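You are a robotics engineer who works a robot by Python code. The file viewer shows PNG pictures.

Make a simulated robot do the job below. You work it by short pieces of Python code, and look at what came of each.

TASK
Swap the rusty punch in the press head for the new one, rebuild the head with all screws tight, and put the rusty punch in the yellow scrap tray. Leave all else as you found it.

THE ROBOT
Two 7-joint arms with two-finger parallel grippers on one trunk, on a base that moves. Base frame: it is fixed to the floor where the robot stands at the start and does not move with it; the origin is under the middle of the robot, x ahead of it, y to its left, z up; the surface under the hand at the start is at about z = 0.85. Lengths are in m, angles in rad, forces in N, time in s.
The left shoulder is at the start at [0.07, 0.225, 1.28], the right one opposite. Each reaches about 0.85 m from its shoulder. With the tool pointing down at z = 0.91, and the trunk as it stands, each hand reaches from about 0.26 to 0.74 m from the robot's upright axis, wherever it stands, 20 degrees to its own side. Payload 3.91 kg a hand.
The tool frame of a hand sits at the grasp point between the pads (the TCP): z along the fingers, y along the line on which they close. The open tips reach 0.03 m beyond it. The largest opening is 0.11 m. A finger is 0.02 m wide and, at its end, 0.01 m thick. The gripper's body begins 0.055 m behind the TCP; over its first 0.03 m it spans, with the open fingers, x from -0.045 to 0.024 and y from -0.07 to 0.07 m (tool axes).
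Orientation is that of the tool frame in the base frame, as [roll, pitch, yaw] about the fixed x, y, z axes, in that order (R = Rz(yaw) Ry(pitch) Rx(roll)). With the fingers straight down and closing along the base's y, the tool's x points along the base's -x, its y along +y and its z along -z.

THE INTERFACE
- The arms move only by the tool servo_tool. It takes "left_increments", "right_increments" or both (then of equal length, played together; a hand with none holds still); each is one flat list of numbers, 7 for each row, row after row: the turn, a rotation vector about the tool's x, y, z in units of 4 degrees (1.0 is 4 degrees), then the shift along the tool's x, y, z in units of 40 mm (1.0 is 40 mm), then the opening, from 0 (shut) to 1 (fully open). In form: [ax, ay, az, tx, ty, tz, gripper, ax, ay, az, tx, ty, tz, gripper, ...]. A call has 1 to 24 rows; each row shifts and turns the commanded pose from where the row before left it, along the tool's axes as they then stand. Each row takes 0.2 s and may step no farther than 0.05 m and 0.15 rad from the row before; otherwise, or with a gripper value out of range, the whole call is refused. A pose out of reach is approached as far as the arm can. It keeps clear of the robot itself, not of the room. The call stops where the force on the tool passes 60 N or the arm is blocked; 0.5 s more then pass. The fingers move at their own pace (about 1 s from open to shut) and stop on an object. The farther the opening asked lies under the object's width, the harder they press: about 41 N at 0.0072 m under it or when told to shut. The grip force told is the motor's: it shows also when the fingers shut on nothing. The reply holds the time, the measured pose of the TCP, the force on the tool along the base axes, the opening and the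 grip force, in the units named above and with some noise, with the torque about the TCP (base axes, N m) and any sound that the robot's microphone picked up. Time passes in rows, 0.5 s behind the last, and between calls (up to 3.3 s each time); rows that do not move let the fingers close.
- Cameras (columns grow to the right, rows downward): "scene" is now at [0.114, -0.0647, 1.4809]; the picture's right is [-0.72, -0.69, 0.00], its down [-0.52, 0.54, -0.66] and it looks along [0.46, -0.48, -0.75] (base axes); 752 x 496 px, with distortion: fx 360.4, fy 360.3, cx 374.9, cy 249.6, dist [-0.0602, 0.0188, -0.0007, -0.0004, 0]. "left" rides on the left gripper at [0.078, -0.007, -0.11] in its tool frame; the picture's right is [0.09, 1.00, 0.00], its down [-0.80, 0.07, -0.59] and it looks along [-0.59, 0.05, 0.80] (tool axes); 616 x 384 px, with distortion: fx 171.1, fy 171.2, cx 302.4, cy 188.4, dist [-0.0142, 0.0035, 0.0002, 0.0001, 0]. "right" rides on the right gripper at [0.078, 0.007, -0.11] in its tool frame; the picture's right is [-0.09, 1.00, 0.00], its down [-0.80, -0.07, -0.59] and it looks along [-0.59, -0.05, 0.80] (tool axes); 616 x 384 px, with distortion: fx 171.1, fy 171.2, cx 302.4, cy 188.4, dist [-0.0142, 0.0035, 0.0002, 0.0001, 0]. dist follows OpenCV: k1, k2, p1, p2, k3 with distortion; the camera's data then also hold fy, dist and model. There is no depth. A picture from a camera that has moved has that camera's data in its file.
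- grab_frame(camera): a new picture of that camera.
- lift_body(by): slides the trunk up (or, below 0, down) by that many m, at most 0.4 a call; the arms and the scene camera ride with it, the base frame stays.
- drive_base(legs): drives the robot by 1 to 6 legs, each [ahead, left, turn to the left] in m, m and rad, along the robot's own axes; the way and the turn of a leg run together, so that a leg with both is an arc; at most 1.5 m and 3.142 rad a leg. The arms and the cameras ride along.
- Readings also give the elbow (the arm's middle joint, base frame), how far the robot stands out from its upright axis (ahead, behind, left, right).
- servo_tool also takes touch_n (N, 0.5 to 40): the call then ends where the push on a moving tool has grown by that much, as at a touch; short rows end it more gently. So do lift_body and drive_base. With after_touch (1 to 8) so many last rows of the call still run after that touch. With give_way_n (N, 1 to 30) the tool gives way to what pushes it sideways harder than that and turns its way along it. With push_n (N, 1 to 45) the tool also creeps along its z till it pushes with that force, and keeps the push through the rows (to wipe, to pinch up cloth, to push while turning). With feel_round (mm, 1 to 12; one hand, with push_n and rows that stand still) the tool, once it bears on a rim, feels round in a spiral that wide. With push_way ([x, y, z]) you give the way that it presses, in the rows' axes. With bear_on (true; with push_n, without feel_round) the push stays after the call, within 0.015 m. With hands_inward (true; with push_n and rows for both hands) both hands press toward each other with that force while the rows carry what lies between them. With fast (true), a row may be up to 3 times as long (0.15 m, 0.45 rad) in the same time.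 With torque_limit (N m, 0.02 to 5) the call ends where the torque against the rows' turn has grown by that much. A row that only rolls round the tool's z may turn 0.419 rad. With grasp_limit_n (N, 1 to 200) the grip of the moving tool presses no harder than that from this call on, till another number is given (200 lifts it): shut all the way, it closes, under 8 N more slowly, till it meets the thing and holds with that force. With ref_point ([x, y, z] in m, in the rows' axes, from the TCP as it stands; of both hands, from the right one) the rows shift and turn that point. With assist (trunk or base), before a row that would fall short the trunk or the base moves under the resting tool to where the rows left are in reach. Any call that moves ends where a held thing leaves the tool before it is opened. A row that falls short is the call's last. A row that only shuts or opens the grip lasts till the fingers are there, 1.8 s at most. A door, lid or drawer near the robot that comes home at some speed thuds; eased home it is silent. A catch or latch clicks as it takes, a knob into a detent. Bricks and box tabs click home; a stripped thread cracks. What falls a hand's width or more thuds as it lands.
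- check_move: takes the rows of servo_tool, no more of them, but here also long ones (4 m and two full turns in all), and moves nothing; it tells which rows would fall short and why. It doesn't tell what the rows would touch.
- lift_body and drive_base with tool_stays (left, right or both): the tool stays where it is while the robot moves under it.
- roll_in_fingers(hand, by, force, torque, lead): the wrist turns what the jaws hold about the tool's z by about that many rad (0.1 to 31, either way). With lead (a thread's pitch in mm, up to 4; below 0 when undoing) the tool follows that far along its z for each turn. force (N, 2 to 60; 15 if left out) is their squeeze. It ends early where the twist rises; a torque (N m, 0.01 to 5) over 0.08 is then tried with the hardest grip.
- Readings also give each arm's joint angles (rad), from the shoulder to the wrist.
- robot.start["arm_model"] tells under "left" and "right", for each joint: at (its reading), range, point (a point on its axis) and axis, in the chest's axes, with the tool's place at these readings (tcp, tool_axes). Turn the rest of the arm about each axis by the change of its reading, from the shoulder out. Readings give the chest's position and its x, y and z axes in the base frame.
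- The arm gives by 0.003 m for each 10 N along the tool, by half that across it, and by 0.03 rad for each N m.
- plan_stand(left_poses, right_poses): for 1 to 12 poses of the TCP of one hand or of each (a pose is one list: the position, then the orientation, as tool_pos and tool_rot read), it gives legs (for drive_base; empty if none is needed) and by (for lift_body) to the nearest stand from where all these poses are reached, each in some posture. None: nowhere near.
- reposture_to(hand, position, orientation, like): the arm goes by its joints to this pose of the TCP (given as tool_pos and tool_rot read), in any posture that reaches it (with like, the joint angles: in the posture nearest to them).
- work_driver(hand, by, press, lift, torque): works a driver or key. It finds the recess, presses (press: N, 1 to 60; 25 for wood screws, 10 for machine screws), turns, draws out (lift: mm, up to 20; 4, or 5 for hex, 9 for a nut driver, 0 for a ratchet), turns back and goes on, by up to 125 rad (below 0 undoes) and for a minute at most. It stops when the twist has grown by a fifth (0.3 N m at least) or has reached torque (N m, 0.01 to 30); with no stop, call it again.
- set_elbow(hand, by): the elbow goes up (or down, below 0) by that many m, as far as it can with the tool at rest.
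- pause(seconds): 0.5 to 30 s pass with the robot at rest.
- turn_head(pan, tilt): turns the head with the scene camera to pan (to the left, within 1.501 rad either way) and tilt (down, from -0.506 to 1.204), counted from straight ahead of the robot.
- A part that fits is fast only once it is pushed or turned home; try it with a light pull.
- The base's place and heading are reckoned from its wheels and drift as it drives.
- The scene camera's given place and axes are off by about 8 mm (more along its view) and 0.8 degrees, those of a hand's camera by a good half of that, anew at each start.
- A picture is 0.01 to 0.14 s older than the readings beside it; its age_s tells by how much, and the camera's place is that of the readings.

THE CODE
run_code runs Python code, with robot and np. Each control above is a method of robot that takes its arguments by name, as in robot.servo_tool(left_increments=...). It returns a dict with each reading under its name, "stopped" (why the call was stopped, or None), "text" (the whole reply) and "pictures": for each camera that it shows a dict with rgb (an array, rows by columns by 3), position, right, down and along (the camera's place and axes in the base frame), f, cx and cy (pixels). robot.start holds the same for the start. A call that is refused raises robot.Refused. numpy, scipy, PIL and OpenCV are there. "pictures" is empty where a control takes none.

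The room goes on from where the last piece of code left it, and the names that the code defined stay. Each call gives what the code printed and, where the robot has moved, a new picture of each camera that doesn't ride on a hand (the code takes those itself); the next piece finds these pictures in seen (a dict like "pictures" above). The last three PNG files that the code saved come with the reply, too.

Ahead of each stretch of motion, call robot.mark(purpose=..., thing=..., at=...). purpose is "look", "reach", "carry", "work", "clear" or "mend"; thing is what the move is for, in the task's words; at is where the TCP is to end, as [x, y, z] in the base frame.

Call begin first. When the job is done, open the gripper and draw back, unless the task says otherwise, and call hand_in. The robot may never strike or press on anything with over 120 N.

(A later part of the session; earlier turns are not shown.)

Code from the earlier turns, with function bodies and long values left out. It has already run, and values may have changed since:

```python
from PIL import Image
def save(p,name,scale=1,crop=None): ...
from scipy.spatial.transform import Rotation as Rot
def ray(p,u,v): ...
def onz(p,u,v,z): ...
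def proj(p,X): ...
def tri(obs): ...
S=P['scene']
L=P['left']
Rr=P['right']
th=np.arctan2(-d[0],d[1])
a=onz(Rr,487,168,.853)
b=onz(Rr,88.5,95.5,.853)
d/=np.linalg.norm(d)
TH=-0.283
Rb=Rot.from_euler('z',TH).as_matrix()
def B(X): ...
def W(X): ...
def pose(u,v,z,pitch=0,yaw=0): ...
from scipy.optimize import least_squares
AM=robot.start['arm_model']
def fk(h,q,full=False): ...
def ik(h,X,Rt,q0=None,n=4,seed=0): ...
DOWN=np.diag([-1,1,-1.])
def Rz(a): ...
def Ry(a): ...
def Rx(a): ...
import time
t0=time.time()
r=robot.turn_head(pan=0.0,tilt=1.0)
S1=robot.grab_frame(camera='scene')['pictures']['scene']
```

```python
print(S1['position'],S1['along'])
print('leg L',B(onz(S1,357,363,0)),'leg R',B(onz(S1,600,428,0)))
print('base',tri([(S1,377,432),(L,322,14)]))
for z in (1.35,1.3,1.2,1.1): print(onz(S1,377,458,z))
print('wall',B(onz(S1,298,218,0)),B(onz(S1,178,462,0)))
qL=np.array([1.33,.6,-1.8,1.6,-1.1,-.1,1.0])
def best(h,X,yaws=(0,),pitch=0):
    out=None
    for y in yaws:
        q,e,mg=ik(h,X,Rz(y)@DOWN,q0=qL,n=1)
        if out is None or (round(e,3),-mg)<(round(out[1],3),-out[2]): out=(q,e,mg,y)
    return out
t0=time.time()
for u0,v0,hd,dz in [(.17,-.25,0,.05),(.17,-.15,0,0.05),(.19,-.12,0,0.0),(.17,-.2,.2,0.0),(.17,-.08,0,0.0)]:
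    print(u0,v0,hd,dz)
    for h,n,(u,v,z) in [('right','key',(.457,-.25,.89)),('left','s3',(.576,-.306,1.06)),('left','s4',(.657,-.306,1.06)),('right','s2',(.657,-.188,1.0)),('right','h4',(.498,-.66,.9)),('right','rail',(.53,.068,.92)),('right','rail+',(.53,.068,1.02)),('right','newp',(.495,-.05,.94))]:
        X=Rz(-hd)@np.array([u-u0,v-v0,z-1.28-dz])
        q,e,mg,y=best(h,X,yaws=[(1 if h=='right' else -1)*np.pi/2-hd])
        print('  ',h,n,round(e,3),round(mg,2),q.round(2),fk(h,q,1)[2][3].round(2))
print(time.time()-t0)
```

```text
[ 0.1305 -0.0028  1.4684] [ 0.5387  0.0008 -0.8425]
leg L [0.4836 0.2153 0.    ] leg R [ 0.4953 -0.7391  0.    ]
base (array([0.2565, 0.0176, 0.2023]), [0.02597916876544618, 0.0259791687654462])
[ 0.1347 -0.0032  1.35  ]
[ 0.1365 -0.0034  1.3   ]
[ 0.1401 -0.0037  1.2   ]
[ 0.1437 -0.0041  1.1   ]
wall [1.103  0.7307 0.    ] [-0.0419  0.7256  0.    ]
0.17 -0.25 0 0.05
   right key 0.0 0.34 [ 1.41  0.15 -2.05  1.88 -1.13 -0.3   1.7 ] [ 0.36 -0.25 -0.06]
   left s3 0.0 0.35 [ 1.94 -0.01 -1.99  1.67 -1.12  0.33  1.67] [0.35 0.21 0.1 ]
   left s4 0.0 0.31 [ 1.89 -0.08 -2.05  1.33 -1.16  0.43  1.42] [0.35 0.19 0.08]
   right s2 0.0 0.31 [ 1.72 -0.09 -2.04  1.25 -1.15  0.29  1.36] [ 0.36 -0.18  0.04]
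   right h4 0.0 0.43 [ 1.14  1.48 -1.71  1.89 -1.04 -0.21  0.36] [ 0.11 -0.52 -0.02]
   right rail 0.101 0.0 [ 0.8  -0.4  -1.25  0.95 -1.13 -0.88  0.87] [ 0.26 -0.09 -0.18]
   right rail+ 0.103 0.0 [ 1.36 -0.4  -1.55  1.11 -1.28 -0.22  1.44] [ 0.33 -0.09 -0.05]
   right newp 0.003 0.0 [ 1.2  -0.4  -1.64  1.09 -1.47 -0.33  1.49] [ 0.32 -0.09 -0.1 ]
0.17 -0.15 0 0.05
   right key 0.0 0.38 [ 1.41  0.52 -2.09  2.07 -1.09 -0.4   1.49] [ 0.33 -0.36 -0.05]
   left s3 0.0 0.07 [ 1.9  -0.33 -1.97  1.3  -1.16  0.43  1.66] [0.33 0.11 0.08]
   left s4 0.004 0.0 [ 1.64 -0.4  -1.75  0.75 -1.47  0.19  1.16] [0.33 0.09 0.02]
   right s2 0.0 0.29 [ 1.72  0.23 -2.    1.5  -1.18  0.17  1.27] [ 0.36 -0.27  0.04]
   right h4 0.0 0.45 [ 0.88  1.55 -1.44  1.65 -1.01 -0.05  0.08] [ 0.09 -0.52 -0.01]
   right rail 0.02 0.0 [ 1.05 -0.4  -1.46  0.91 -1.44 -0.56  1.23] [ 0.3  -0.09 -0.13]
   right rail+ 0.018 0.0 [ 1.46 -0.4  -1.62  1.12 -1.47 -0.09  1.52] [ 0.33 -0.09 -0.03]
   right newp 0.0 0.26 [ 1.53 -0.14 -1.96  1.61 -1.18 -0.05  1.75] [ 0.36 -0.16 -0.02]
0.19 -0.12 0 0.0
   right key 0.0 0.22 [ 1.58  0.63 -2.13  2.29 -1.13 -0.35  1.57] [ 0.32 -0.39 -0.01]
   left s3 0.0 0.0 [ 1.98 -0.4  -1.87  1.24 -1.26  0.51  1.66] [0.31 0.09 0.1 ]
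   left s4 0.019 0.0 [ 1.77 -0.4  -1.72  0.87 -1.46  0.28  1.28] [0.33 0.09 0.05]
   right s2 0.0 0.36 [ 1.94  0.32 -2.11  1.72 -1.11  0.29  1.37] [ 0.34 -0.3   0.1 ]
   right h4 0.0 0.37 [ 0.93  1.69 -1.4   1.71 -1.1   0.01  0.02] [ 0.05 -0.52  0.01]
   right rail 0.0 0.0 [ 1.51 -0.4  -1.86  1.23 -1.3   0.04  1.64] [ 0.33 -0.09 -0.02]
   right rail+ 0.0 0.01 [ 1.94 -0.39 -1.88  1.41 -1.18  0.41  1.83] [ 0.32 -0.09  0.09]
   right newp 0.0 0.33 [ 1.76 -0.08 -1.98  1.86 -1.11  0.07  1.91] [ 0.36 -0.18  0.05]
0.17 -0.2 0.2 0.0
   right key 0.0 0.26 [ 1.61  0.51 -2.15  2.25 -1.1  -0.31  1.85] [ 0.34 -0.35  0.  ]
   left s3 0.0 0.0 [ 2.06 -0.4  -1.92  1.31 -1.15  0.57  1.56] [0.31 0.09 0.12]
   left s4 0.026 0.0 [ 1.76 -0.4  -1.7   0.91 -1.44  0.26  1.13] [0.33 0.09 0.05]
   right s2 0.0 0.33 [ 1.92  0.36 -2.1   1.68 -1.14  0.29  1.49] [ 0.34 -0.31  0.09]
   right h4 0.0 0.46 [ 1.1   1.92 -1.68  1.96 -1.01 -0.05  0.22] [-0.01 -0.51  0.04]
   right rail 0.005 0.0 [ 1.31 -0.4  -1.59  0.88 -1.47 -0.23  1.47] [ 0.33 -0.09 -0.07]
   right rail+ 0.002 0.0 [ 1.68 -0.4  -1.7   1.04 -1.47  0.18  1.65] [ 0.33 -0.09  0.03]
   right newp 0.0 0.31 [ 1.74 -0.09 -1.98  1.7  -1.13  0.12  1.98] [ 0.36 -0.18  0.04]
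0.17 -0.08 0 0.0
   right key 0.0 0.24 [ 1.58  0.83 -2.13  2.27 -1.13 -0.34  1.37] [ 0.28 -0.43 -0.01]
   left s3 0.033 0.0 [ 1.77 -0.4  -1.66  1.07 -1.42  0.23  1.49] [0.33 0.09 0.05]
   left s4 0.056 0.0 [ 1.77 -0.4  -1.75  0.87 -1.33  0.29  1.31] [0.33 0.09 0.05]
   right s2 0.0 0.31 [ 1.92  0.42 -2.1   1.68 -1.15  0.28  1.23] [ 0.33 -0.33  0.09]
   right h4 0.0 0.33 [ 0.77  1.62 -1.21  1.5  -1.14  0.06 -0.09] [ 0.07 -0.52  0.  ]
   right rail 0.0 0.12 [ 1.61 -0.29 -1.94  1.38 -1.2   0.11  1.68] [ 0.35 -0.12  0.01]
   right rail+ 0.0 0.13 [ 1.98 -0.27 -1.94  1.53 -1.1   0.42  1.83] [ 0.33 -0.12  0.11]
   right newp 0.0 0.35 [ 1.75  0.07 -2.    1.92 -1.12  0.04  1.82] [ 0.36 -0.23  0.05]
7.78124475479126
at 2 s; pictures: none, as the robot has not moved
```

```python
goal=W([0.16,-0.25,0]); th=-0.274
v=Rz(-th/2)@goal/np.sinc(th/2/np.pi)
print(goal,v)
tcp=goal+Rz(th)@np.array([0.318,-0.385,1.128])
robot.mark(purpose='reach',thing='press head and hex key',at=[float(x) for x in tcp])
r=robot.drive_base(legs=[[float(v[0]),float(v[1]),th]])
print(r['text'])
ST=r
def shots(cams=('scene','left','right')):
    out={}
    for c in cams:
        rr=robot.grab_frame(camera=c); p=rr['pictures'][c]; p['cam']=c; p['rd']={k:v for k,v in rr.items() if k not in('pictures','text')}; out[c]=p
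    return out
A=shots()
print(A['left']['rd'].keys())
save(A['scene'],'s.png',2);save(A['left'],'l.png',2);save(A['right'],'r.png',2)
```

```text
[ 0.0838 -0.2847  0.    ] [ 0.1223 -0.2715  0.    ]
time_s: 4.3
left_tool_pos: [0.5685, -0.4374, 1.0821]
left_tool_rot: [3.14, -0.001, 2.871]
left_force: [-1.1, 0.3, -0.7]
left_wrist_torque: [-0.01, 0.0, -0.01]
left_opening: 0.1101
left_gripper_force: 0.0
left_joint angles: [1.88, 0.084, -1.792, 1.314, -1.463, 0.344, 2.787]
left_elbow: [0.4874, -0.1567, 1.3655]
right_tool_pos: [0.2858, -0.7375, 1.1285]
right_tool_rot: [3.138, -0.003, 2.871]
right_force: [0.1, 1.0, 0.7]
right_wrist_torque: [0.02, -0.01, 0.03]
right_opening: 0.1098
right_gripper_force: 0.1
right_joint angles: [0.274, 2.281, -0.215, 2.311, -1.152, 0.567, 2.255]
right_elbow: [-0.0045, -0.7308, 1.4719]
trunk travel left (down, up): [-0.775, 0.165]
robot x, y, heading: [0.0774, -0.2801, -0.266]
stands out: [0.56, 0.265, 0.297, 0.538]
chest position: [0.085, -0.2864, 1.2795]
chest axes: [[0.9636, -0.2674, -0.0036], [0.2674, 0.9636, 0.0023], [0.0029, -0.0032, 1.0]]
head pan, tilt: [-0.002, 0.998]
dict_keys(['stopped', 'taken'])
at 4 s; pictures: scene, s.png, l.png, r.png
```

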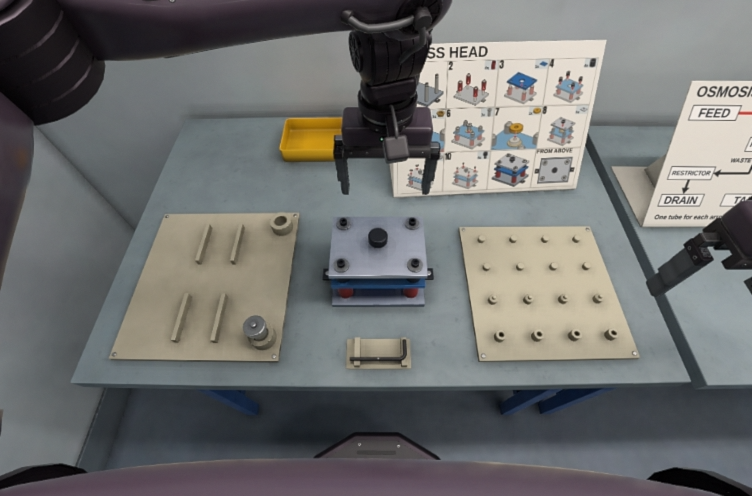

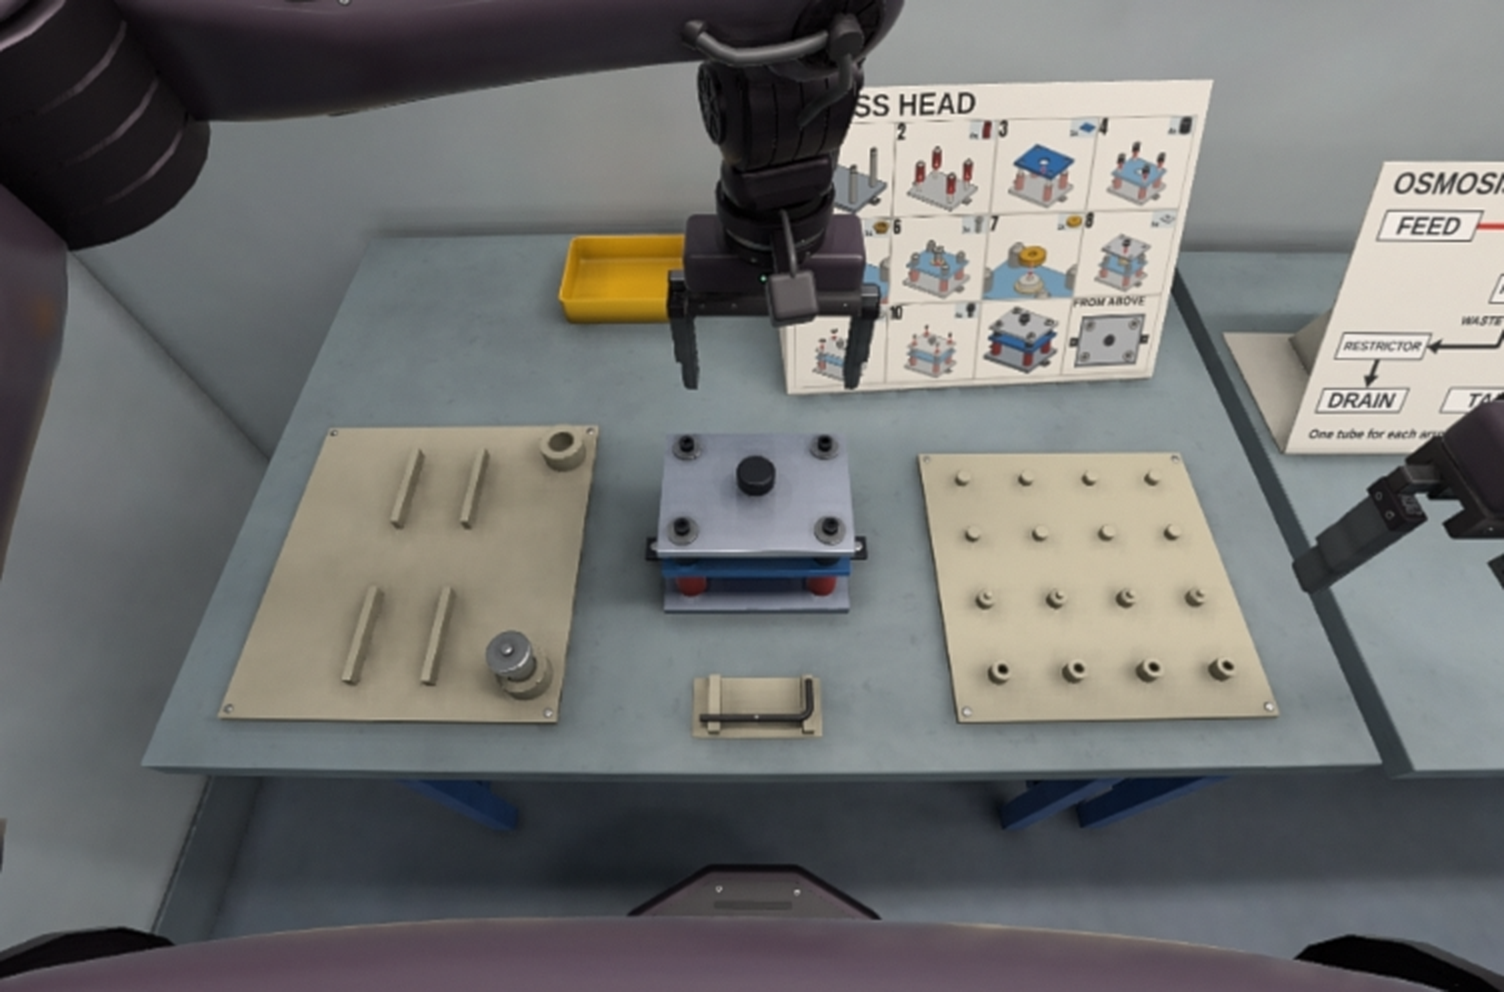

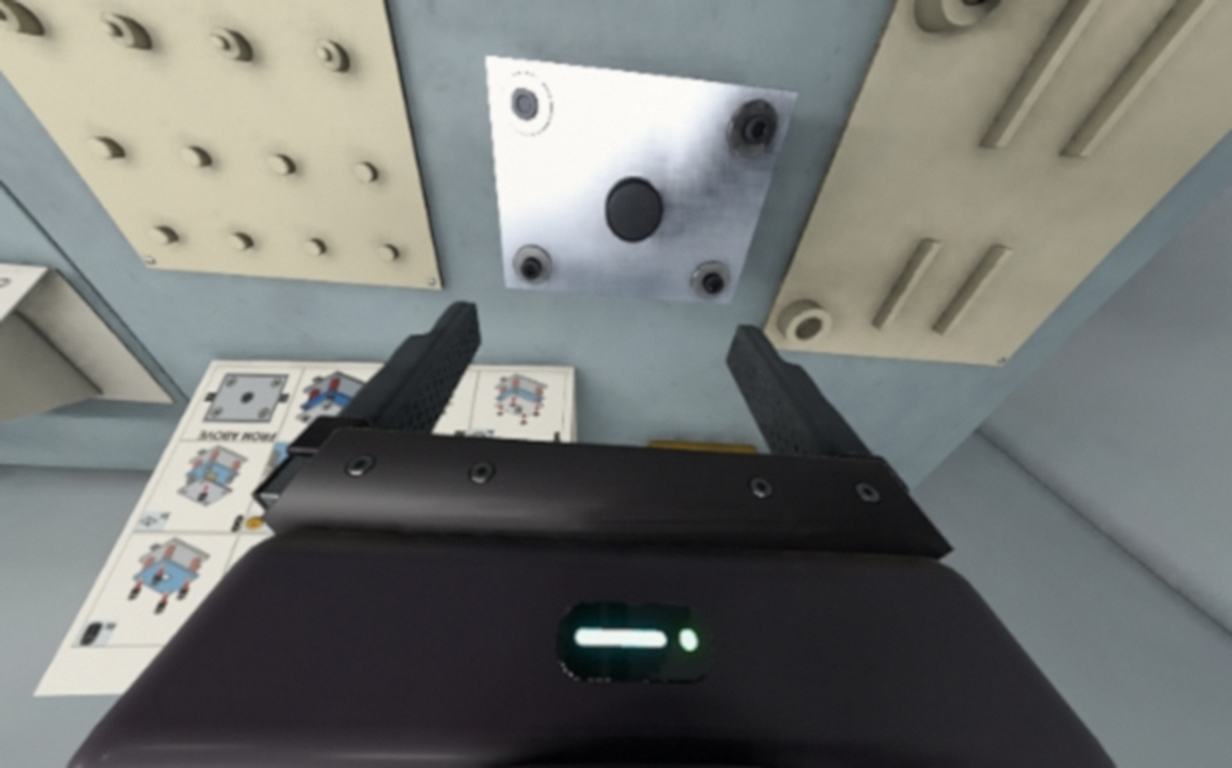

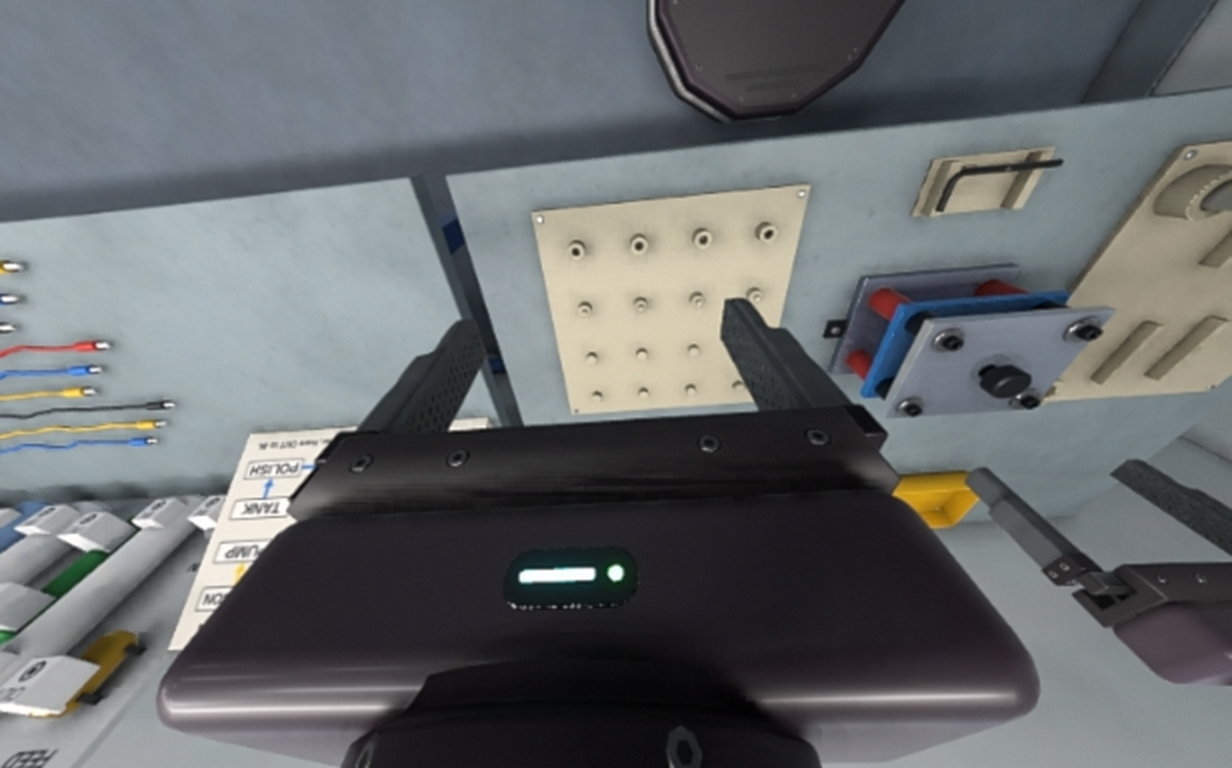

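```python
def avg(cam,n=6):
    ps=[robot.grab_frame(camera=cam)['pictures'][cam] for _ in range(n)]
    p=dict(ps[0]);p['rgb']=np.clip(np.mean([q['rgb'].astype(float) for q in ps],0)+.5,0,255).astype(np.uint8)
    for k in('position','right','down','along'): p[k]=np.mean([q[k] for q in ps],0)
    p['sd']=np.std([q['position'] for q in ps],0);p['cam']=cam
    return p
A={c:avg(c) for c in('scene','left','right')}
for c in A: print(c,A[c]['position'],A[c]['sd'])
from PIL import ImageDraw
def zoom(p,box,s,name=None,pts=(),grid=10,gamma=1.0):
    x0,y0,x1,y1=[int(b) for b in box]
    a=p['rgb']
    if gamma!=1: a=(255*(a/255.)**gamma).astype(np.uint8)
    im=Image.fromarray(a).crop((x0,y0,x1,y1)).resize(((x1-x0)*s,(y1-y0)*s),Image.BICUBIC)
    d=ImageDraw.Draw(im)
    if grid:
        for x in range(-(-x0//grid)*grid,x1,grid):
            X=(x-x0+.5)*s;d.line([X,0,X,6],fill=(255,255,0));d.text((X+2,6),str(x),fill=(255,255,0))
        for y in range(-(-y0//grid)*grid,y1,grid):
            Y=(y-y0+.5)*s;d.line([0,Y,6,Y],fill=(255,255,0));d.text((8,Y-5),str(y),fill=(255,255,0))
    for q in pts:
        X=(q[0]-x0+.5)*s;Y=(q[1]-y0+.5)*s;d.ellipse([X-1.5,Y-1.5,X+1.5,Y+1.5],fill=(0,255,0))
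    if name: im.save(name)
    return im
zoom(A['scene'],(390,35,615,200),6,'a.png',grid=0)
zoom(A['scene'],(310,205,445,380),7,'b.png')
zoom(A['left'],(230,15,410,160),7,'c.png')
```

```text
scene [ 0.2067 -0.3203  1.4684] [0. 0. 0.]
left [ 0.4924 -0.4227  1.1917] [0. 0. 0.]
right [ 0.2117 -0.7105  1.2382] [0. 0. 0.]
at 4 s; pictures: a.png, b.png, c.png
```

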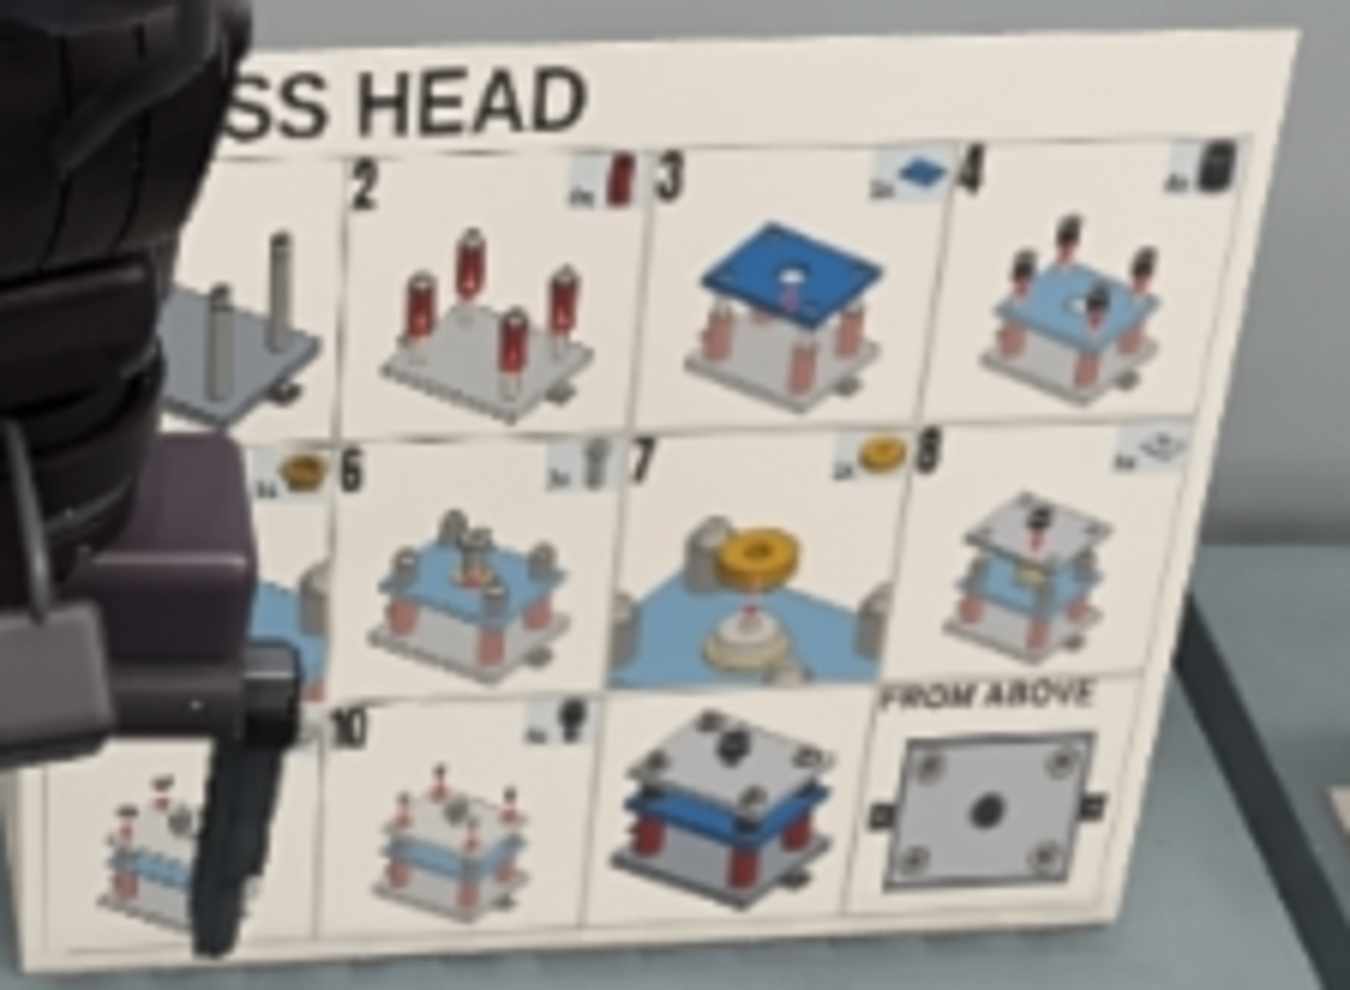

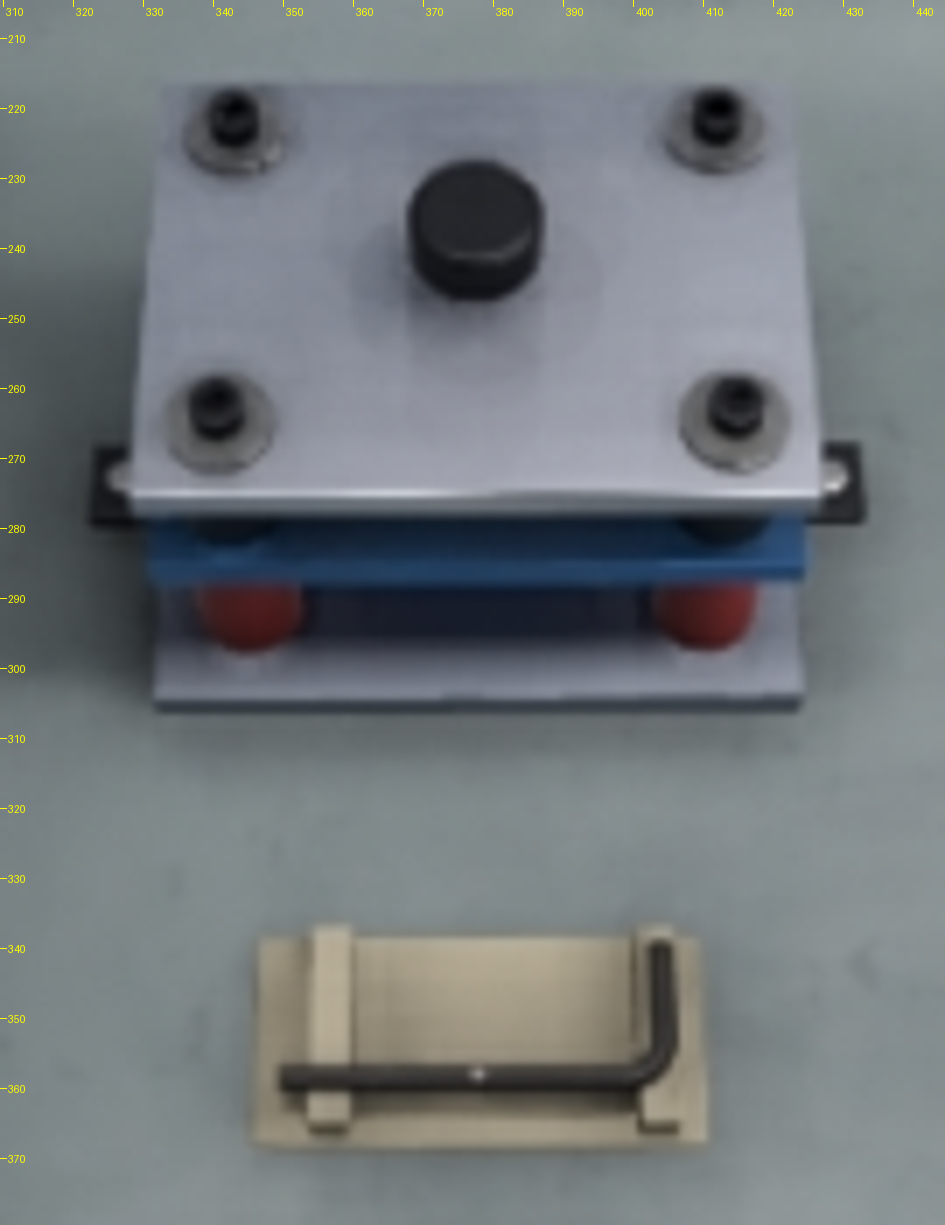

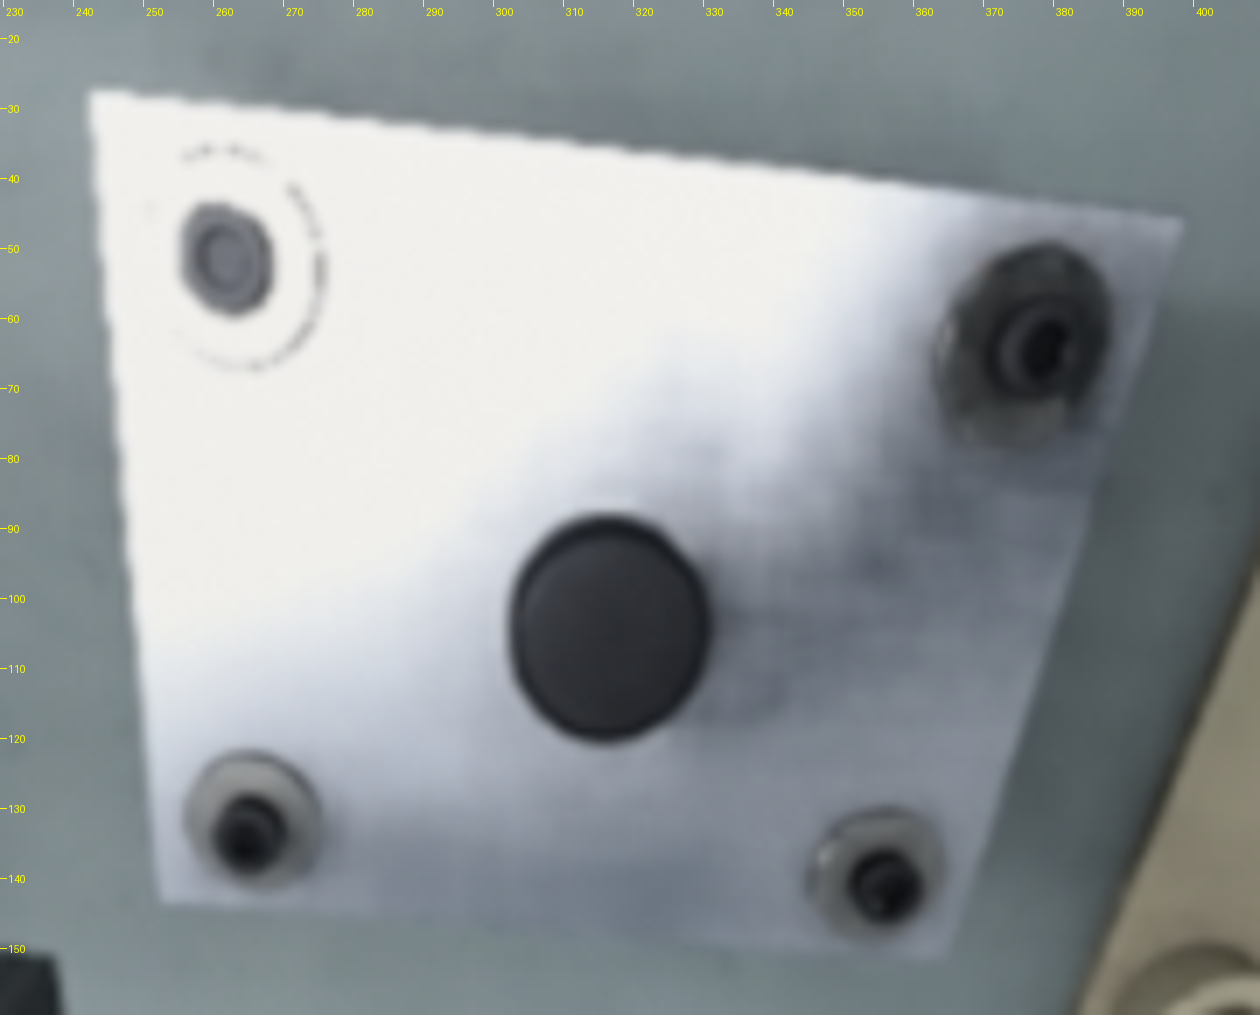

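```python
HD=-0.2707; ORG=np.array([0.080,-0.285,0]); RF=Rz(HD)
def toF(X): return RF.T@(np.array(X,float)-ORG)
def toW(X): return RF@np.array(X,float)+ORG
def inF(p):
    q=dict(p);q['position']=toF(p['position'])
    for k in('right','down','along'): q[k]=RF.T@np.array(p[k])
    return q
def cur(h,r=None):
    r=r or ST
    return toF(r[h+'_tool_pos']),RF.T@Rot.from_euler('xyz',r[h+'_tool_rot']).as_matrix()
IM={}
def snap(name,cams=('scene','left','right'),n=4):
    for c in cams:
        p=inF(avg(c,n)); p['stand']=STAND; p['tool']={h:cur(h) for h in('left','right')}; p['open']={h:ST[h+'_opening'] for h in('left','right')}
        IM[name+c[0]]=p
STAND=1
snap('a')
S,L,Rr=IM['as'],IM['al'],IM['ar']
for h,p in(('left',L),('right',Rr)):
    X,R=cur(h);print(h,X,R.T@(p['position']-X),R.T@np.stack([p['right'],p['down'],p['along']],1))
z7=lambda x,y,x0,y0,s=7:(x0+x/s-.5,y0+y/s-.5)
print('plate NL',tri([(S,*z7(130,493,310,205)),(L,*z7(1186,218,230,15)),(Rr,557,154)]))
print('plate NR',tri([(S,*z7(823,493,310,205)),(L,*z7(88,89,230,15)),(Rr,462,159)]))
print('plate FL',tri([(S,*z7(160,85,310,205)),(L,*z7(948,960,230,15))]))
print('plate FR',tri([(S,*z7(796,83,310,205)),(L,*z7(160,902,230,15)),(Rr,443,208)]))
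print('knob',tri([(S,*z7(475,212,310,205)),(L,*z7(608,636,230,15)),(Rr,504,191)]))
print('keyend',tri([(S,*z7(280,1078,310,205)),(Rr,531,81)]),'short',tri([(S,*z7(660,940,310,205)),(Rr,469.5,105)]))
print('padR',tri([(S,459.5,226.5),(L,220.5,144)]),tri([(S,478.5,360.5),(Rr,405,92)]),tri([(S,639,357),(Rr,265,105.5)]),tri([(S,589.5,226),(Rr,285.5,207),(L,72,132.5)]))
zoom(Rr,(400,60,570,220),7,'a.png')
zoom(S,(445,215,650,370),6,'b.png')
zoom(S,(100,200,310,370),6,'c.png')
```

```text
left [ 0.5115 -0.0162  1.0821] [ 0.0774 -0.006  -0.1095] [[ 0.0878 -0.8014 -0.5916]
 [ 0.9961  0.0697  0.0535]
 [-0.0016 -0.594   0.8045]]
right [ 0.3193 -0.381   1.1285] [ 0.0789  0.0066 -0.1094] [[-0.0871 -0.8007 -0.5929]
 [ 0.9962 -0.0695 -0.0526]
 [ 0.0009 -0.5952  0.8036]]
plate NL (array([0.4109, 0.0775, 0.9553]), [0.001025121949712602, 0.0026104017498914927, 0.0018281565115982332])
plate NR (array([ 0.411 , -0.0862,  0.9501]), [0.0026389576675135756, 0.001866999519160871, 0.0015189315571826076])
plate FL (array([0.5301, 0.078 , 0.9572]), [0.0017183366721445258, 0.0017183366721446429])
plate FR (array([ 0.529 , -0.0843,  0.959 ]), [0.002114205028944628, 0.0028823040001374404, 0.0018164568942214434])
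knob (array([ 0.4719, -0.003 ,  0.9795]), [0.0010499499332410841, 0.0005966382127737603, 0.0007616804830670575])
keyend (array([0.3006, 0.0433, 0.8713]), [0.0014767775824336986, 0.001476777582433607]) short (array([ 0.3342, -0.0484,  0.8693]), [0.0009257530538149515, 0.0009257530538150417])
padR (array([ 0.5854, -0.1799,  0.849 ]), [7.901590072769442e-05, 7.90159007275041e-05]) (array([ 0.3015, -0.1755,  0.8539]), [0.00230122959519216, 0.002301229595192352]) (array([ 0.3013, -0.4562,  0.8584]), [0.0023325699264543525, 0.0023325699264543547]) (array([ 0.5773, -0.4537,  0.8646]), [0.001798607692216194, 0.0006256486188226393, 0.0013538543058151569])
at 4 s; pictures: a.png, b.png, c.png
```

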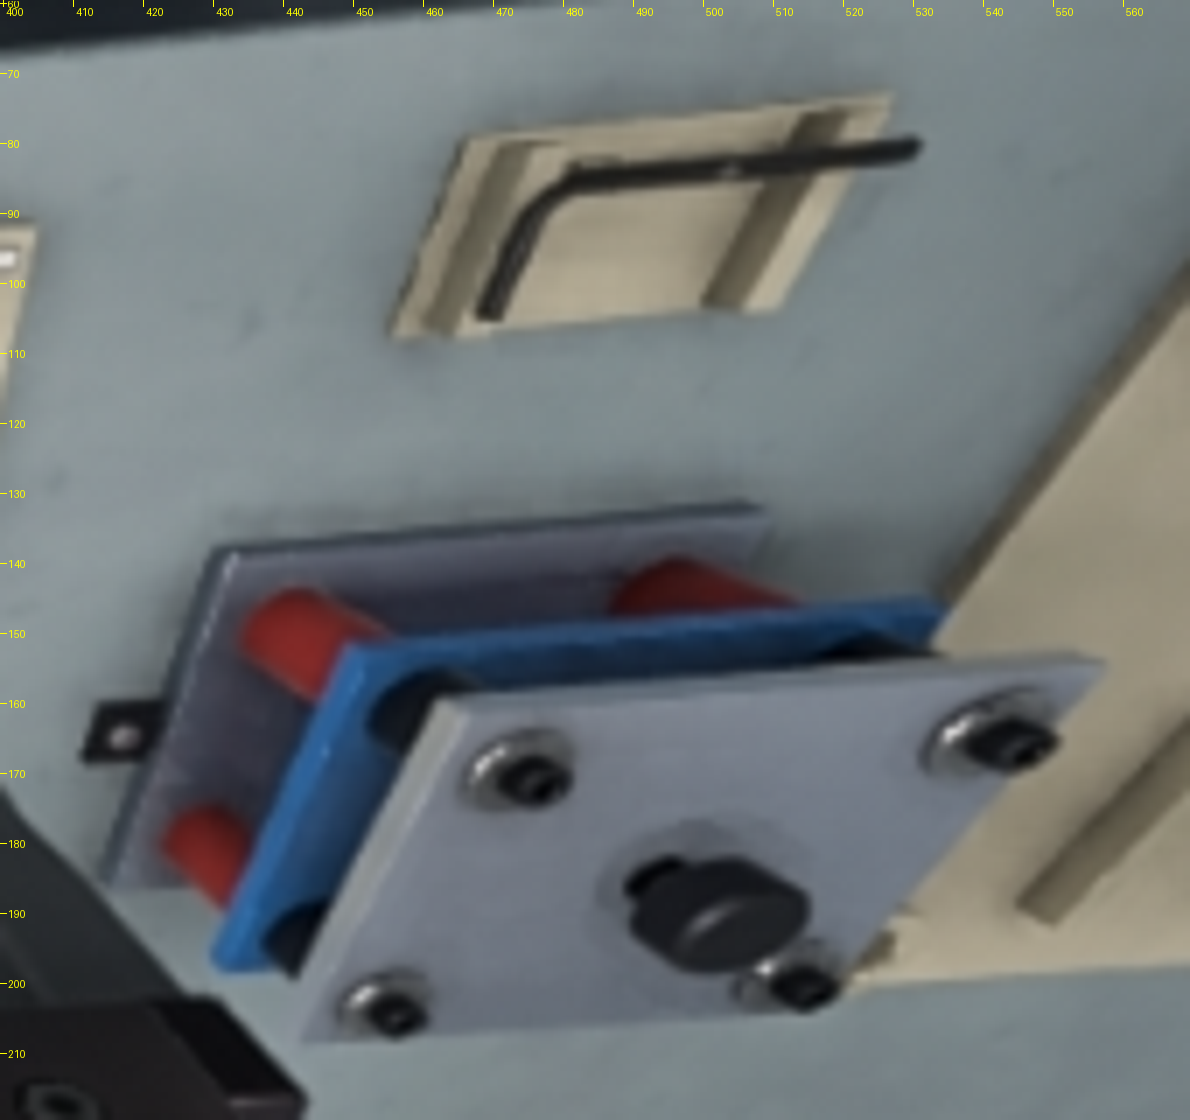

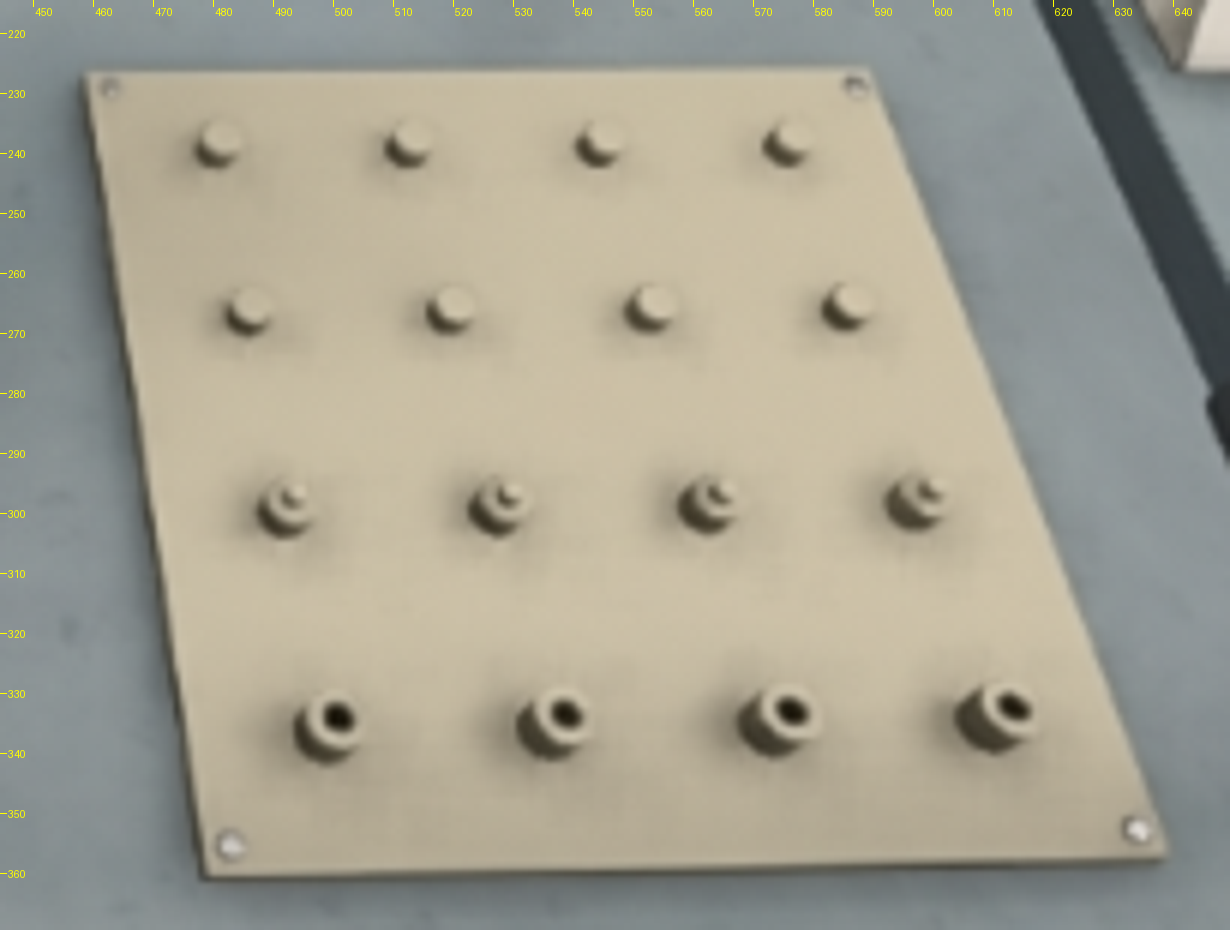

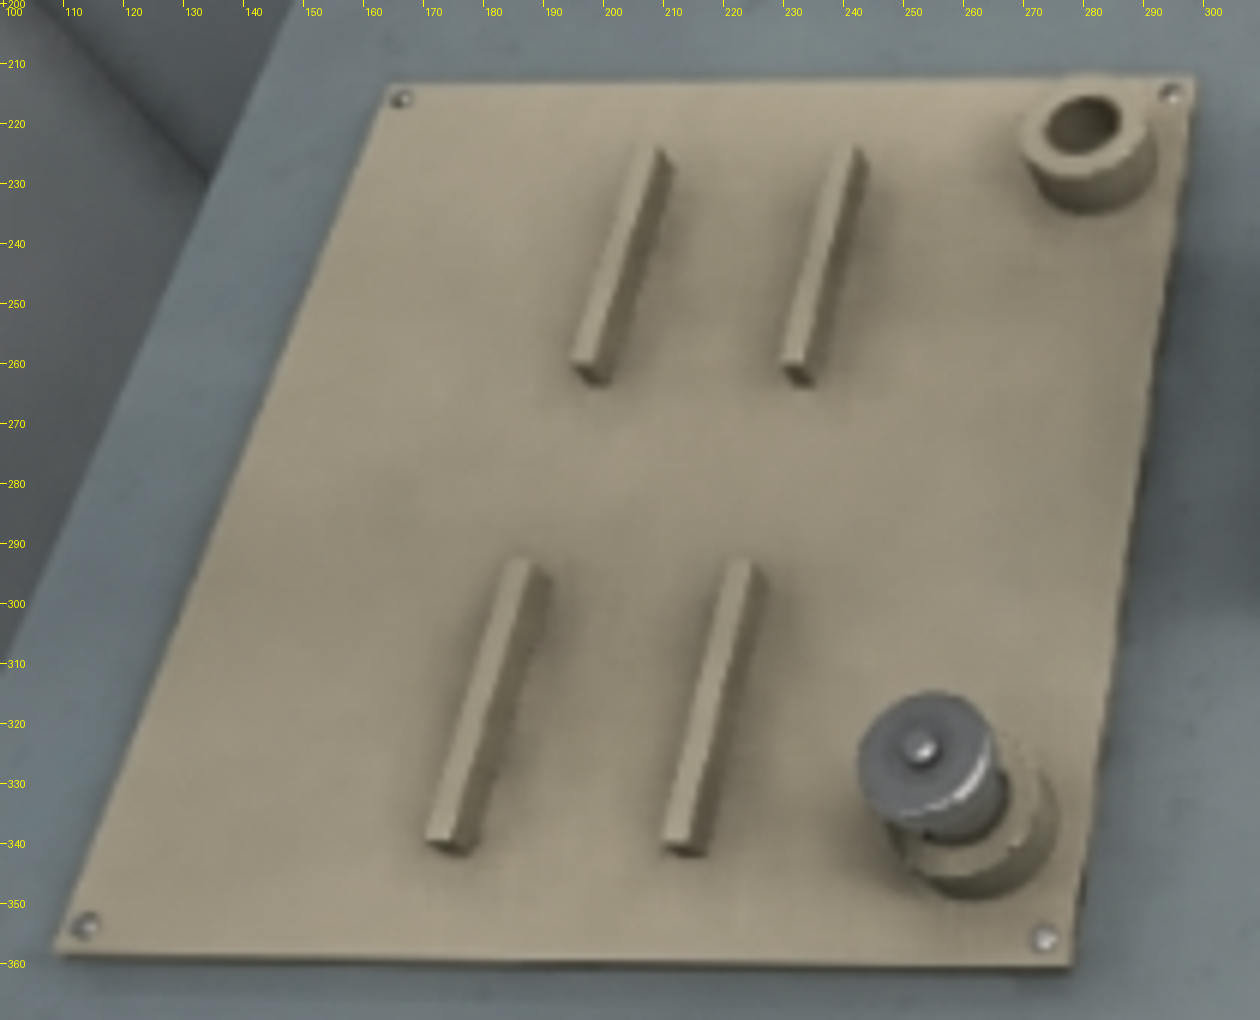

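```python
CH=toF(ST['chest position']);print(CH)
def yawR(deg): return Rz(np.radians(deg))@DOWN
def ikF(h,X,R,q0,n=1): return ik(h,np.array(X)-CH,R,q0=q0,n=n)
def side(az,flip):
    z=np.array([np.cos(az),np.sin(az),0]);y=np.array([0,0,1.])*(-1 if flip else 1)
    return np.stack([np.cross(y,z),y,z],1)
qR=np.array([1.41,0.15,-2.05,1.88,-1.13,-0.3,1.7])
for yw in (90,270):
    q0=qR.copy();q0[6]=1.7-np.radians(yw-90)
    q,e,mg=ikF('right',[.3,.008,.891],yawR(yw),q0);print('pick',yw,q.round(2),round(e,3),round(mg,2))
    for az in (45,70,90):
        for X in ([.42,-.04,1.10],[.40,-.02,1.06]):
            q1,e,mg=ikF('right',X,side(np.radians(az),yw==270),q,n=3);print('  ho',az,X,q1.round(2),round(e,3),round(mg,2),fk('right',q1,1)[2][3].round(2))
for az in (45,70,90):
    q1,e,mg=ikF('left',[.40,.01,1.11],yawR(az-90),np.array(ST['left_joint angles']),n=3);print('left',az,q1.round(2),round(e,3),round(mg,2))
```

```text
[ 0.0052 -0.      1.2795]
pick 90 [ 1.66  0.08 -2.1   1.98 -1.05 -0.11  1.85] 0.0 0.42
  ho 45 [0.42, -0.04, 1.1] [ 0.7   1.18 -1.55  2.38  0.56 -0.18  2.35] 0.0 0.13 [ 0.15 -0.49 -0.1 ]
  ho 45 [0.4, -0.02, 1.06] [ 0.58  1.06 -1.58  2.31  0.65 -0.14  2.21] 0.0 0.2 [ 0.15 -0.48 -0.14]
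  ho 70 [0.42, -0.04, 1.1] [ 0.54  1.21 -1.09  2.21  0.03  0.32  2.56] 0.0 0.3 [ 0.14 -0.5  -0.1 ]
  ho 70 [0.4, -0.02, 1.06] [ 0.65  1.16 -1.38  2.18  0.17  0.3   2.46] 0.0 0.33 [ 0.15 -0.49 -0.11]
  ho 90 [0.42, -0.04, 1.1] [ 0.55  1.05 -0.87  1.99 -0.43  0.69  2.47] 0.0 0.52 [ 0.16 -0.48 -0.13]
  ho 90 [0.4, -0.02, 1.06] [ 0.63  1.05 -1.12  1.98 -0.28  0.66  2.43] 0.0 0.53 [ 0.17 -0.47 -0.13]
pick 270 [ 1.66  0.08 -2.1   1.98 -1.05 -0.11 -1.3 ] 0.0 0.42
  ho 45 [0.42, -0.04, 1.1] [ 0.81  1.17 -1.67  2.38  0.6  -0.19 -0.77] 0.0 0.13 [ 0.16 -0.49 -0.09]
  ho 45 [0.4, -0.02, 1.06] [ 0.61  1.06 -1.62  2.31  0.66 -0.14 -0.93] 0.0 0.2 [ 0.16 -0.48 -0.13]
  ho 70 [0.42, -0.04, 1.1] [ 0.82  1.24 -1.42  2.21  0.16  0.32 -0.54] 0.0 0.3 [ 0.15 -0.5  -0.07]
  ho 70 [0.4, -0.02, 1.06] [ 0.76  1.17 -1.5   2.18  0.22  0.29 -0.66] 0.0 0.34 [ 0.16 -0.49 -0.1 ]
  ho 90 [0.42, -0.04, 1.1] [ 0.82  1.13 -1.23  2.   -0.19  0.71 -0.56] 0.0 0.51 [ 0.18 -0.49 -0.09]
  ho 90 [0.4, -0.02, 1.06] [ 0.8   1.08 -1.35  1.99 -0.13  0.67 -0.65] 0.0 0.52 [ 0.18 -0.48 -0.11]
left 45 [ 2.31  0.2  -2.04  1.92 -1.03  0.58  2.49] 0.0 0.43
left 70 [ 2.2   0.24 -1.93  1.9  -1.19  0.51  2.87] 0.0 0.13
left 90 [ 1.96  0.28 -1.7   1.79 -1.47  0.41  3.  ] 0.027 0.0
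at 4 s; pictures: none, as the robot has not moved
```

```python
from scipy.spatial.transform import Slerp
GRIP={'left':1.0,'right':1.0}
LOG=[]
def dense(h,wps,blend=0.03,start=None):
    X0,R0=start or cur(h)
    Ps=[X0]+[np.array(w[0],float) for w in wps];Rs=[R0];Gs=[GRIP[h]]
    for w in wps:
        Rs.append(w[1] if len(w)>1 and w[1] is not None else Rs[-1]);Gs.append(w[2] if len(w)>2 and w[2] is not None else Gs[-1])
    n=len(Ps)-1;s=np.linspace(0,n,n*200+1)
    Ps=np.array(Ps);Pd=np.stack([np.interp(s,np.arange(n+1),Ps[:,i]) for i in range(3)],1)
    for k in range(1,n):
        l0=np.linalg.norm(Ps[k]-Ps[k-1]);l1=np.linalg.norm(Ps[k+1]-Ps[k])
        if min(l0,l1)<1e-4 or blend<=0: continue
        a=min(.5,blend/l0);b=min(.5,blend/l1)
        m=(s>=k-a)&(s<=k+b);t=np.where(s[m]<k,(s[m]-(k-a))/a*.5,.5+(s[m]-k)/b*.5)[:,None]
        Pd[m]=(1-t)**2*(Ps[k]+a*(Ps[k-1]-Ps[k]))+2*t*(1-t)*Ps[k]+t**2*(Ps[k]+b*(Ps[k+1]-Ps[k]))
    Rd=Slerp(np.arange(n+1),Rot.from_matrix(np.array(Rs)))(s);Gd=np.interp(s,np.arange(n+1),Gs)
    return Pd,Rd,Gd
def cost(D,v,w):
    Pd,Rd,Gd=D
    c=np.maximum(np.linalg.norm(np.diff(Pd,axis=0),axis=1)/v,(Rd[:-1].inv()*Rd[1:]).magnitude()/w)+1e-7
    return np.r_[0,np.cumsum(c)]
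def mkrows(D,c,N):
    Pd,Rd,Gd=D
    k=np.arange(N)+.5;ramp=min(2.5,N/2);vel=np.minimum(1,np.minimum(k,N-k)/ramp);u=np.r_[0,np.cumsum(vel)]/vel.sum()
    f=np.interp(u*c[-1],c,np.arange(len(c)));ii=np.arange(len(c))
    P_=np.stack([np.interp(f,ii,Pd[:,i]) for i in range(3)],1);R_=Slerp(ii,Rd)(np.clip(f,0,len(c)-1));G_=np.interp(f,ii,Gd)
    rows=[]
    for j in range(N):
        a=(R_[j].inv()*R_[j+1]).as_rotvec()/np.radians(4);t=R_[j].inv().apply(P_[j+1]-P_[j])/.04
        rows.append([*a,*t,float(np.clip(G_[j+1],0,1))])
    return np.array(rows)
def plan(v=.04,w=.135,blend=.03,N=None,**hw):
    D={h:dense(h,x,blend) for h,x in hw.items() if x};C={h:cost(D[h],v,w) for h in D}
    T=max(c[-1] for c in C.values())
    N=N or int(np.ceil(T+min(2.5,max(T,0.01))))
    return {h:mkrows(D[h],C[h],max(N,1)) for h in D}
def brief(r,hs=('left','right')):
    s='t=%.1f stopped=%s'%(r['time_s'],r['stopped'])
    for h in hs:
        X,R=cur(h,r);e=Rot.from_matrix(R@DOWN.T).as_euler('ZYX',degrees=True)
        s+='\n %s %s yaw/pit/rol %s F %s T %s open %.4f grip %.1f q %s'%(h,X,e.round(2),(RF.T@np.array(r[h+'_force'])).round(1),(RF.T@np.array(r[h+'_wrist_torque'])).round(2),r[h+'_opening'],r[h+'_gripper_force'],np.round(r[h+'_joint angles'],2))
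    known=('time_s','left_','right_','trunk travel','robot x','stands out','chest ','head pan')
    ex=[l for l in r['text'].split('\n') if l and not l.startswith(known)]
    print(s+('\n  '+' | '.join(ex) if ex else ''))
def upd(r,hs=('left','right'),quiet=False):
    global ST
    if 'left_tool_pos' in r: ST=r;LOG.append({k:v for k,v in r.items() if k!='pictures'})
    if not quiet: brief(r,hs)
    return r
def run(rows,quiet=False,**kw):
    N=len(next(iter(rows.values())));parts=-(-N//24);sz=-(-N//parts)
    for i in range(0,N,sz):
        r=robot.servo_tool(**{h+'_increments':[float(x) for x in rows[h][i:i+sz].ravel()] for h in rows},**kw)
        for h in rows: GRIP[h]=float(rows[h][min(i+sz,N)-1][6])
        upd(r,tuple(rows),quiet or (i+sz<N and not r['stopped']))
        if r['stopped']: break
    return r
def chk(rows):
    N=len(next(iter(rows.values())))
    if N>24:
        rr={}
        for h in rows:
            out=[]
            for i in range(0,N,2):
                a=rows[h][i];b=rows[h][i+1] if i+1<N else np.r_[np.zeros(6),a[6]]
                Ra=Rot.from_rotvec(a[:3]*np.radians(4));Rb_=Rot.from_rotvec(b[:3]*np.radians(4))
                out.append([*((Ra*Rb_).as_rotvec()/np.radians(4)),*(a[3:6]+Ra.apply(b[3:6])),b[6]])
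            rr[h]=np.array(out)
        rows=rr
    r=robot.check_move(**{h+'_increments':[float(x) for x in rows[h].ravel()] for h in rows})
    print('rows',N,r['text'][:600]);return r
def mark(p,t,X): robot.mark(purpose=p,thing=t,at=[round(float(x),4) for x in toW(X)])
rows=plan(right=[([.30,-.10,1.06],yawR(65),.45),([.30,.008,.965],yawR(90),.27)],left=[([.40,.12,1.17],yawR(-35),.3)],blend=.08)
chk(rows)
```

```text
rows 15 right hand would fall short: row 11, 12, 13, 14, 15 (row 11: joint 1, 2 at its end (1 is at the shoulder); short by 0.02 m and 0.052 rad; another posture of the arm reaches the last pose; with assist the robot looks for a place from which the rows are in reach)
at 4 s; pictures: scene
```

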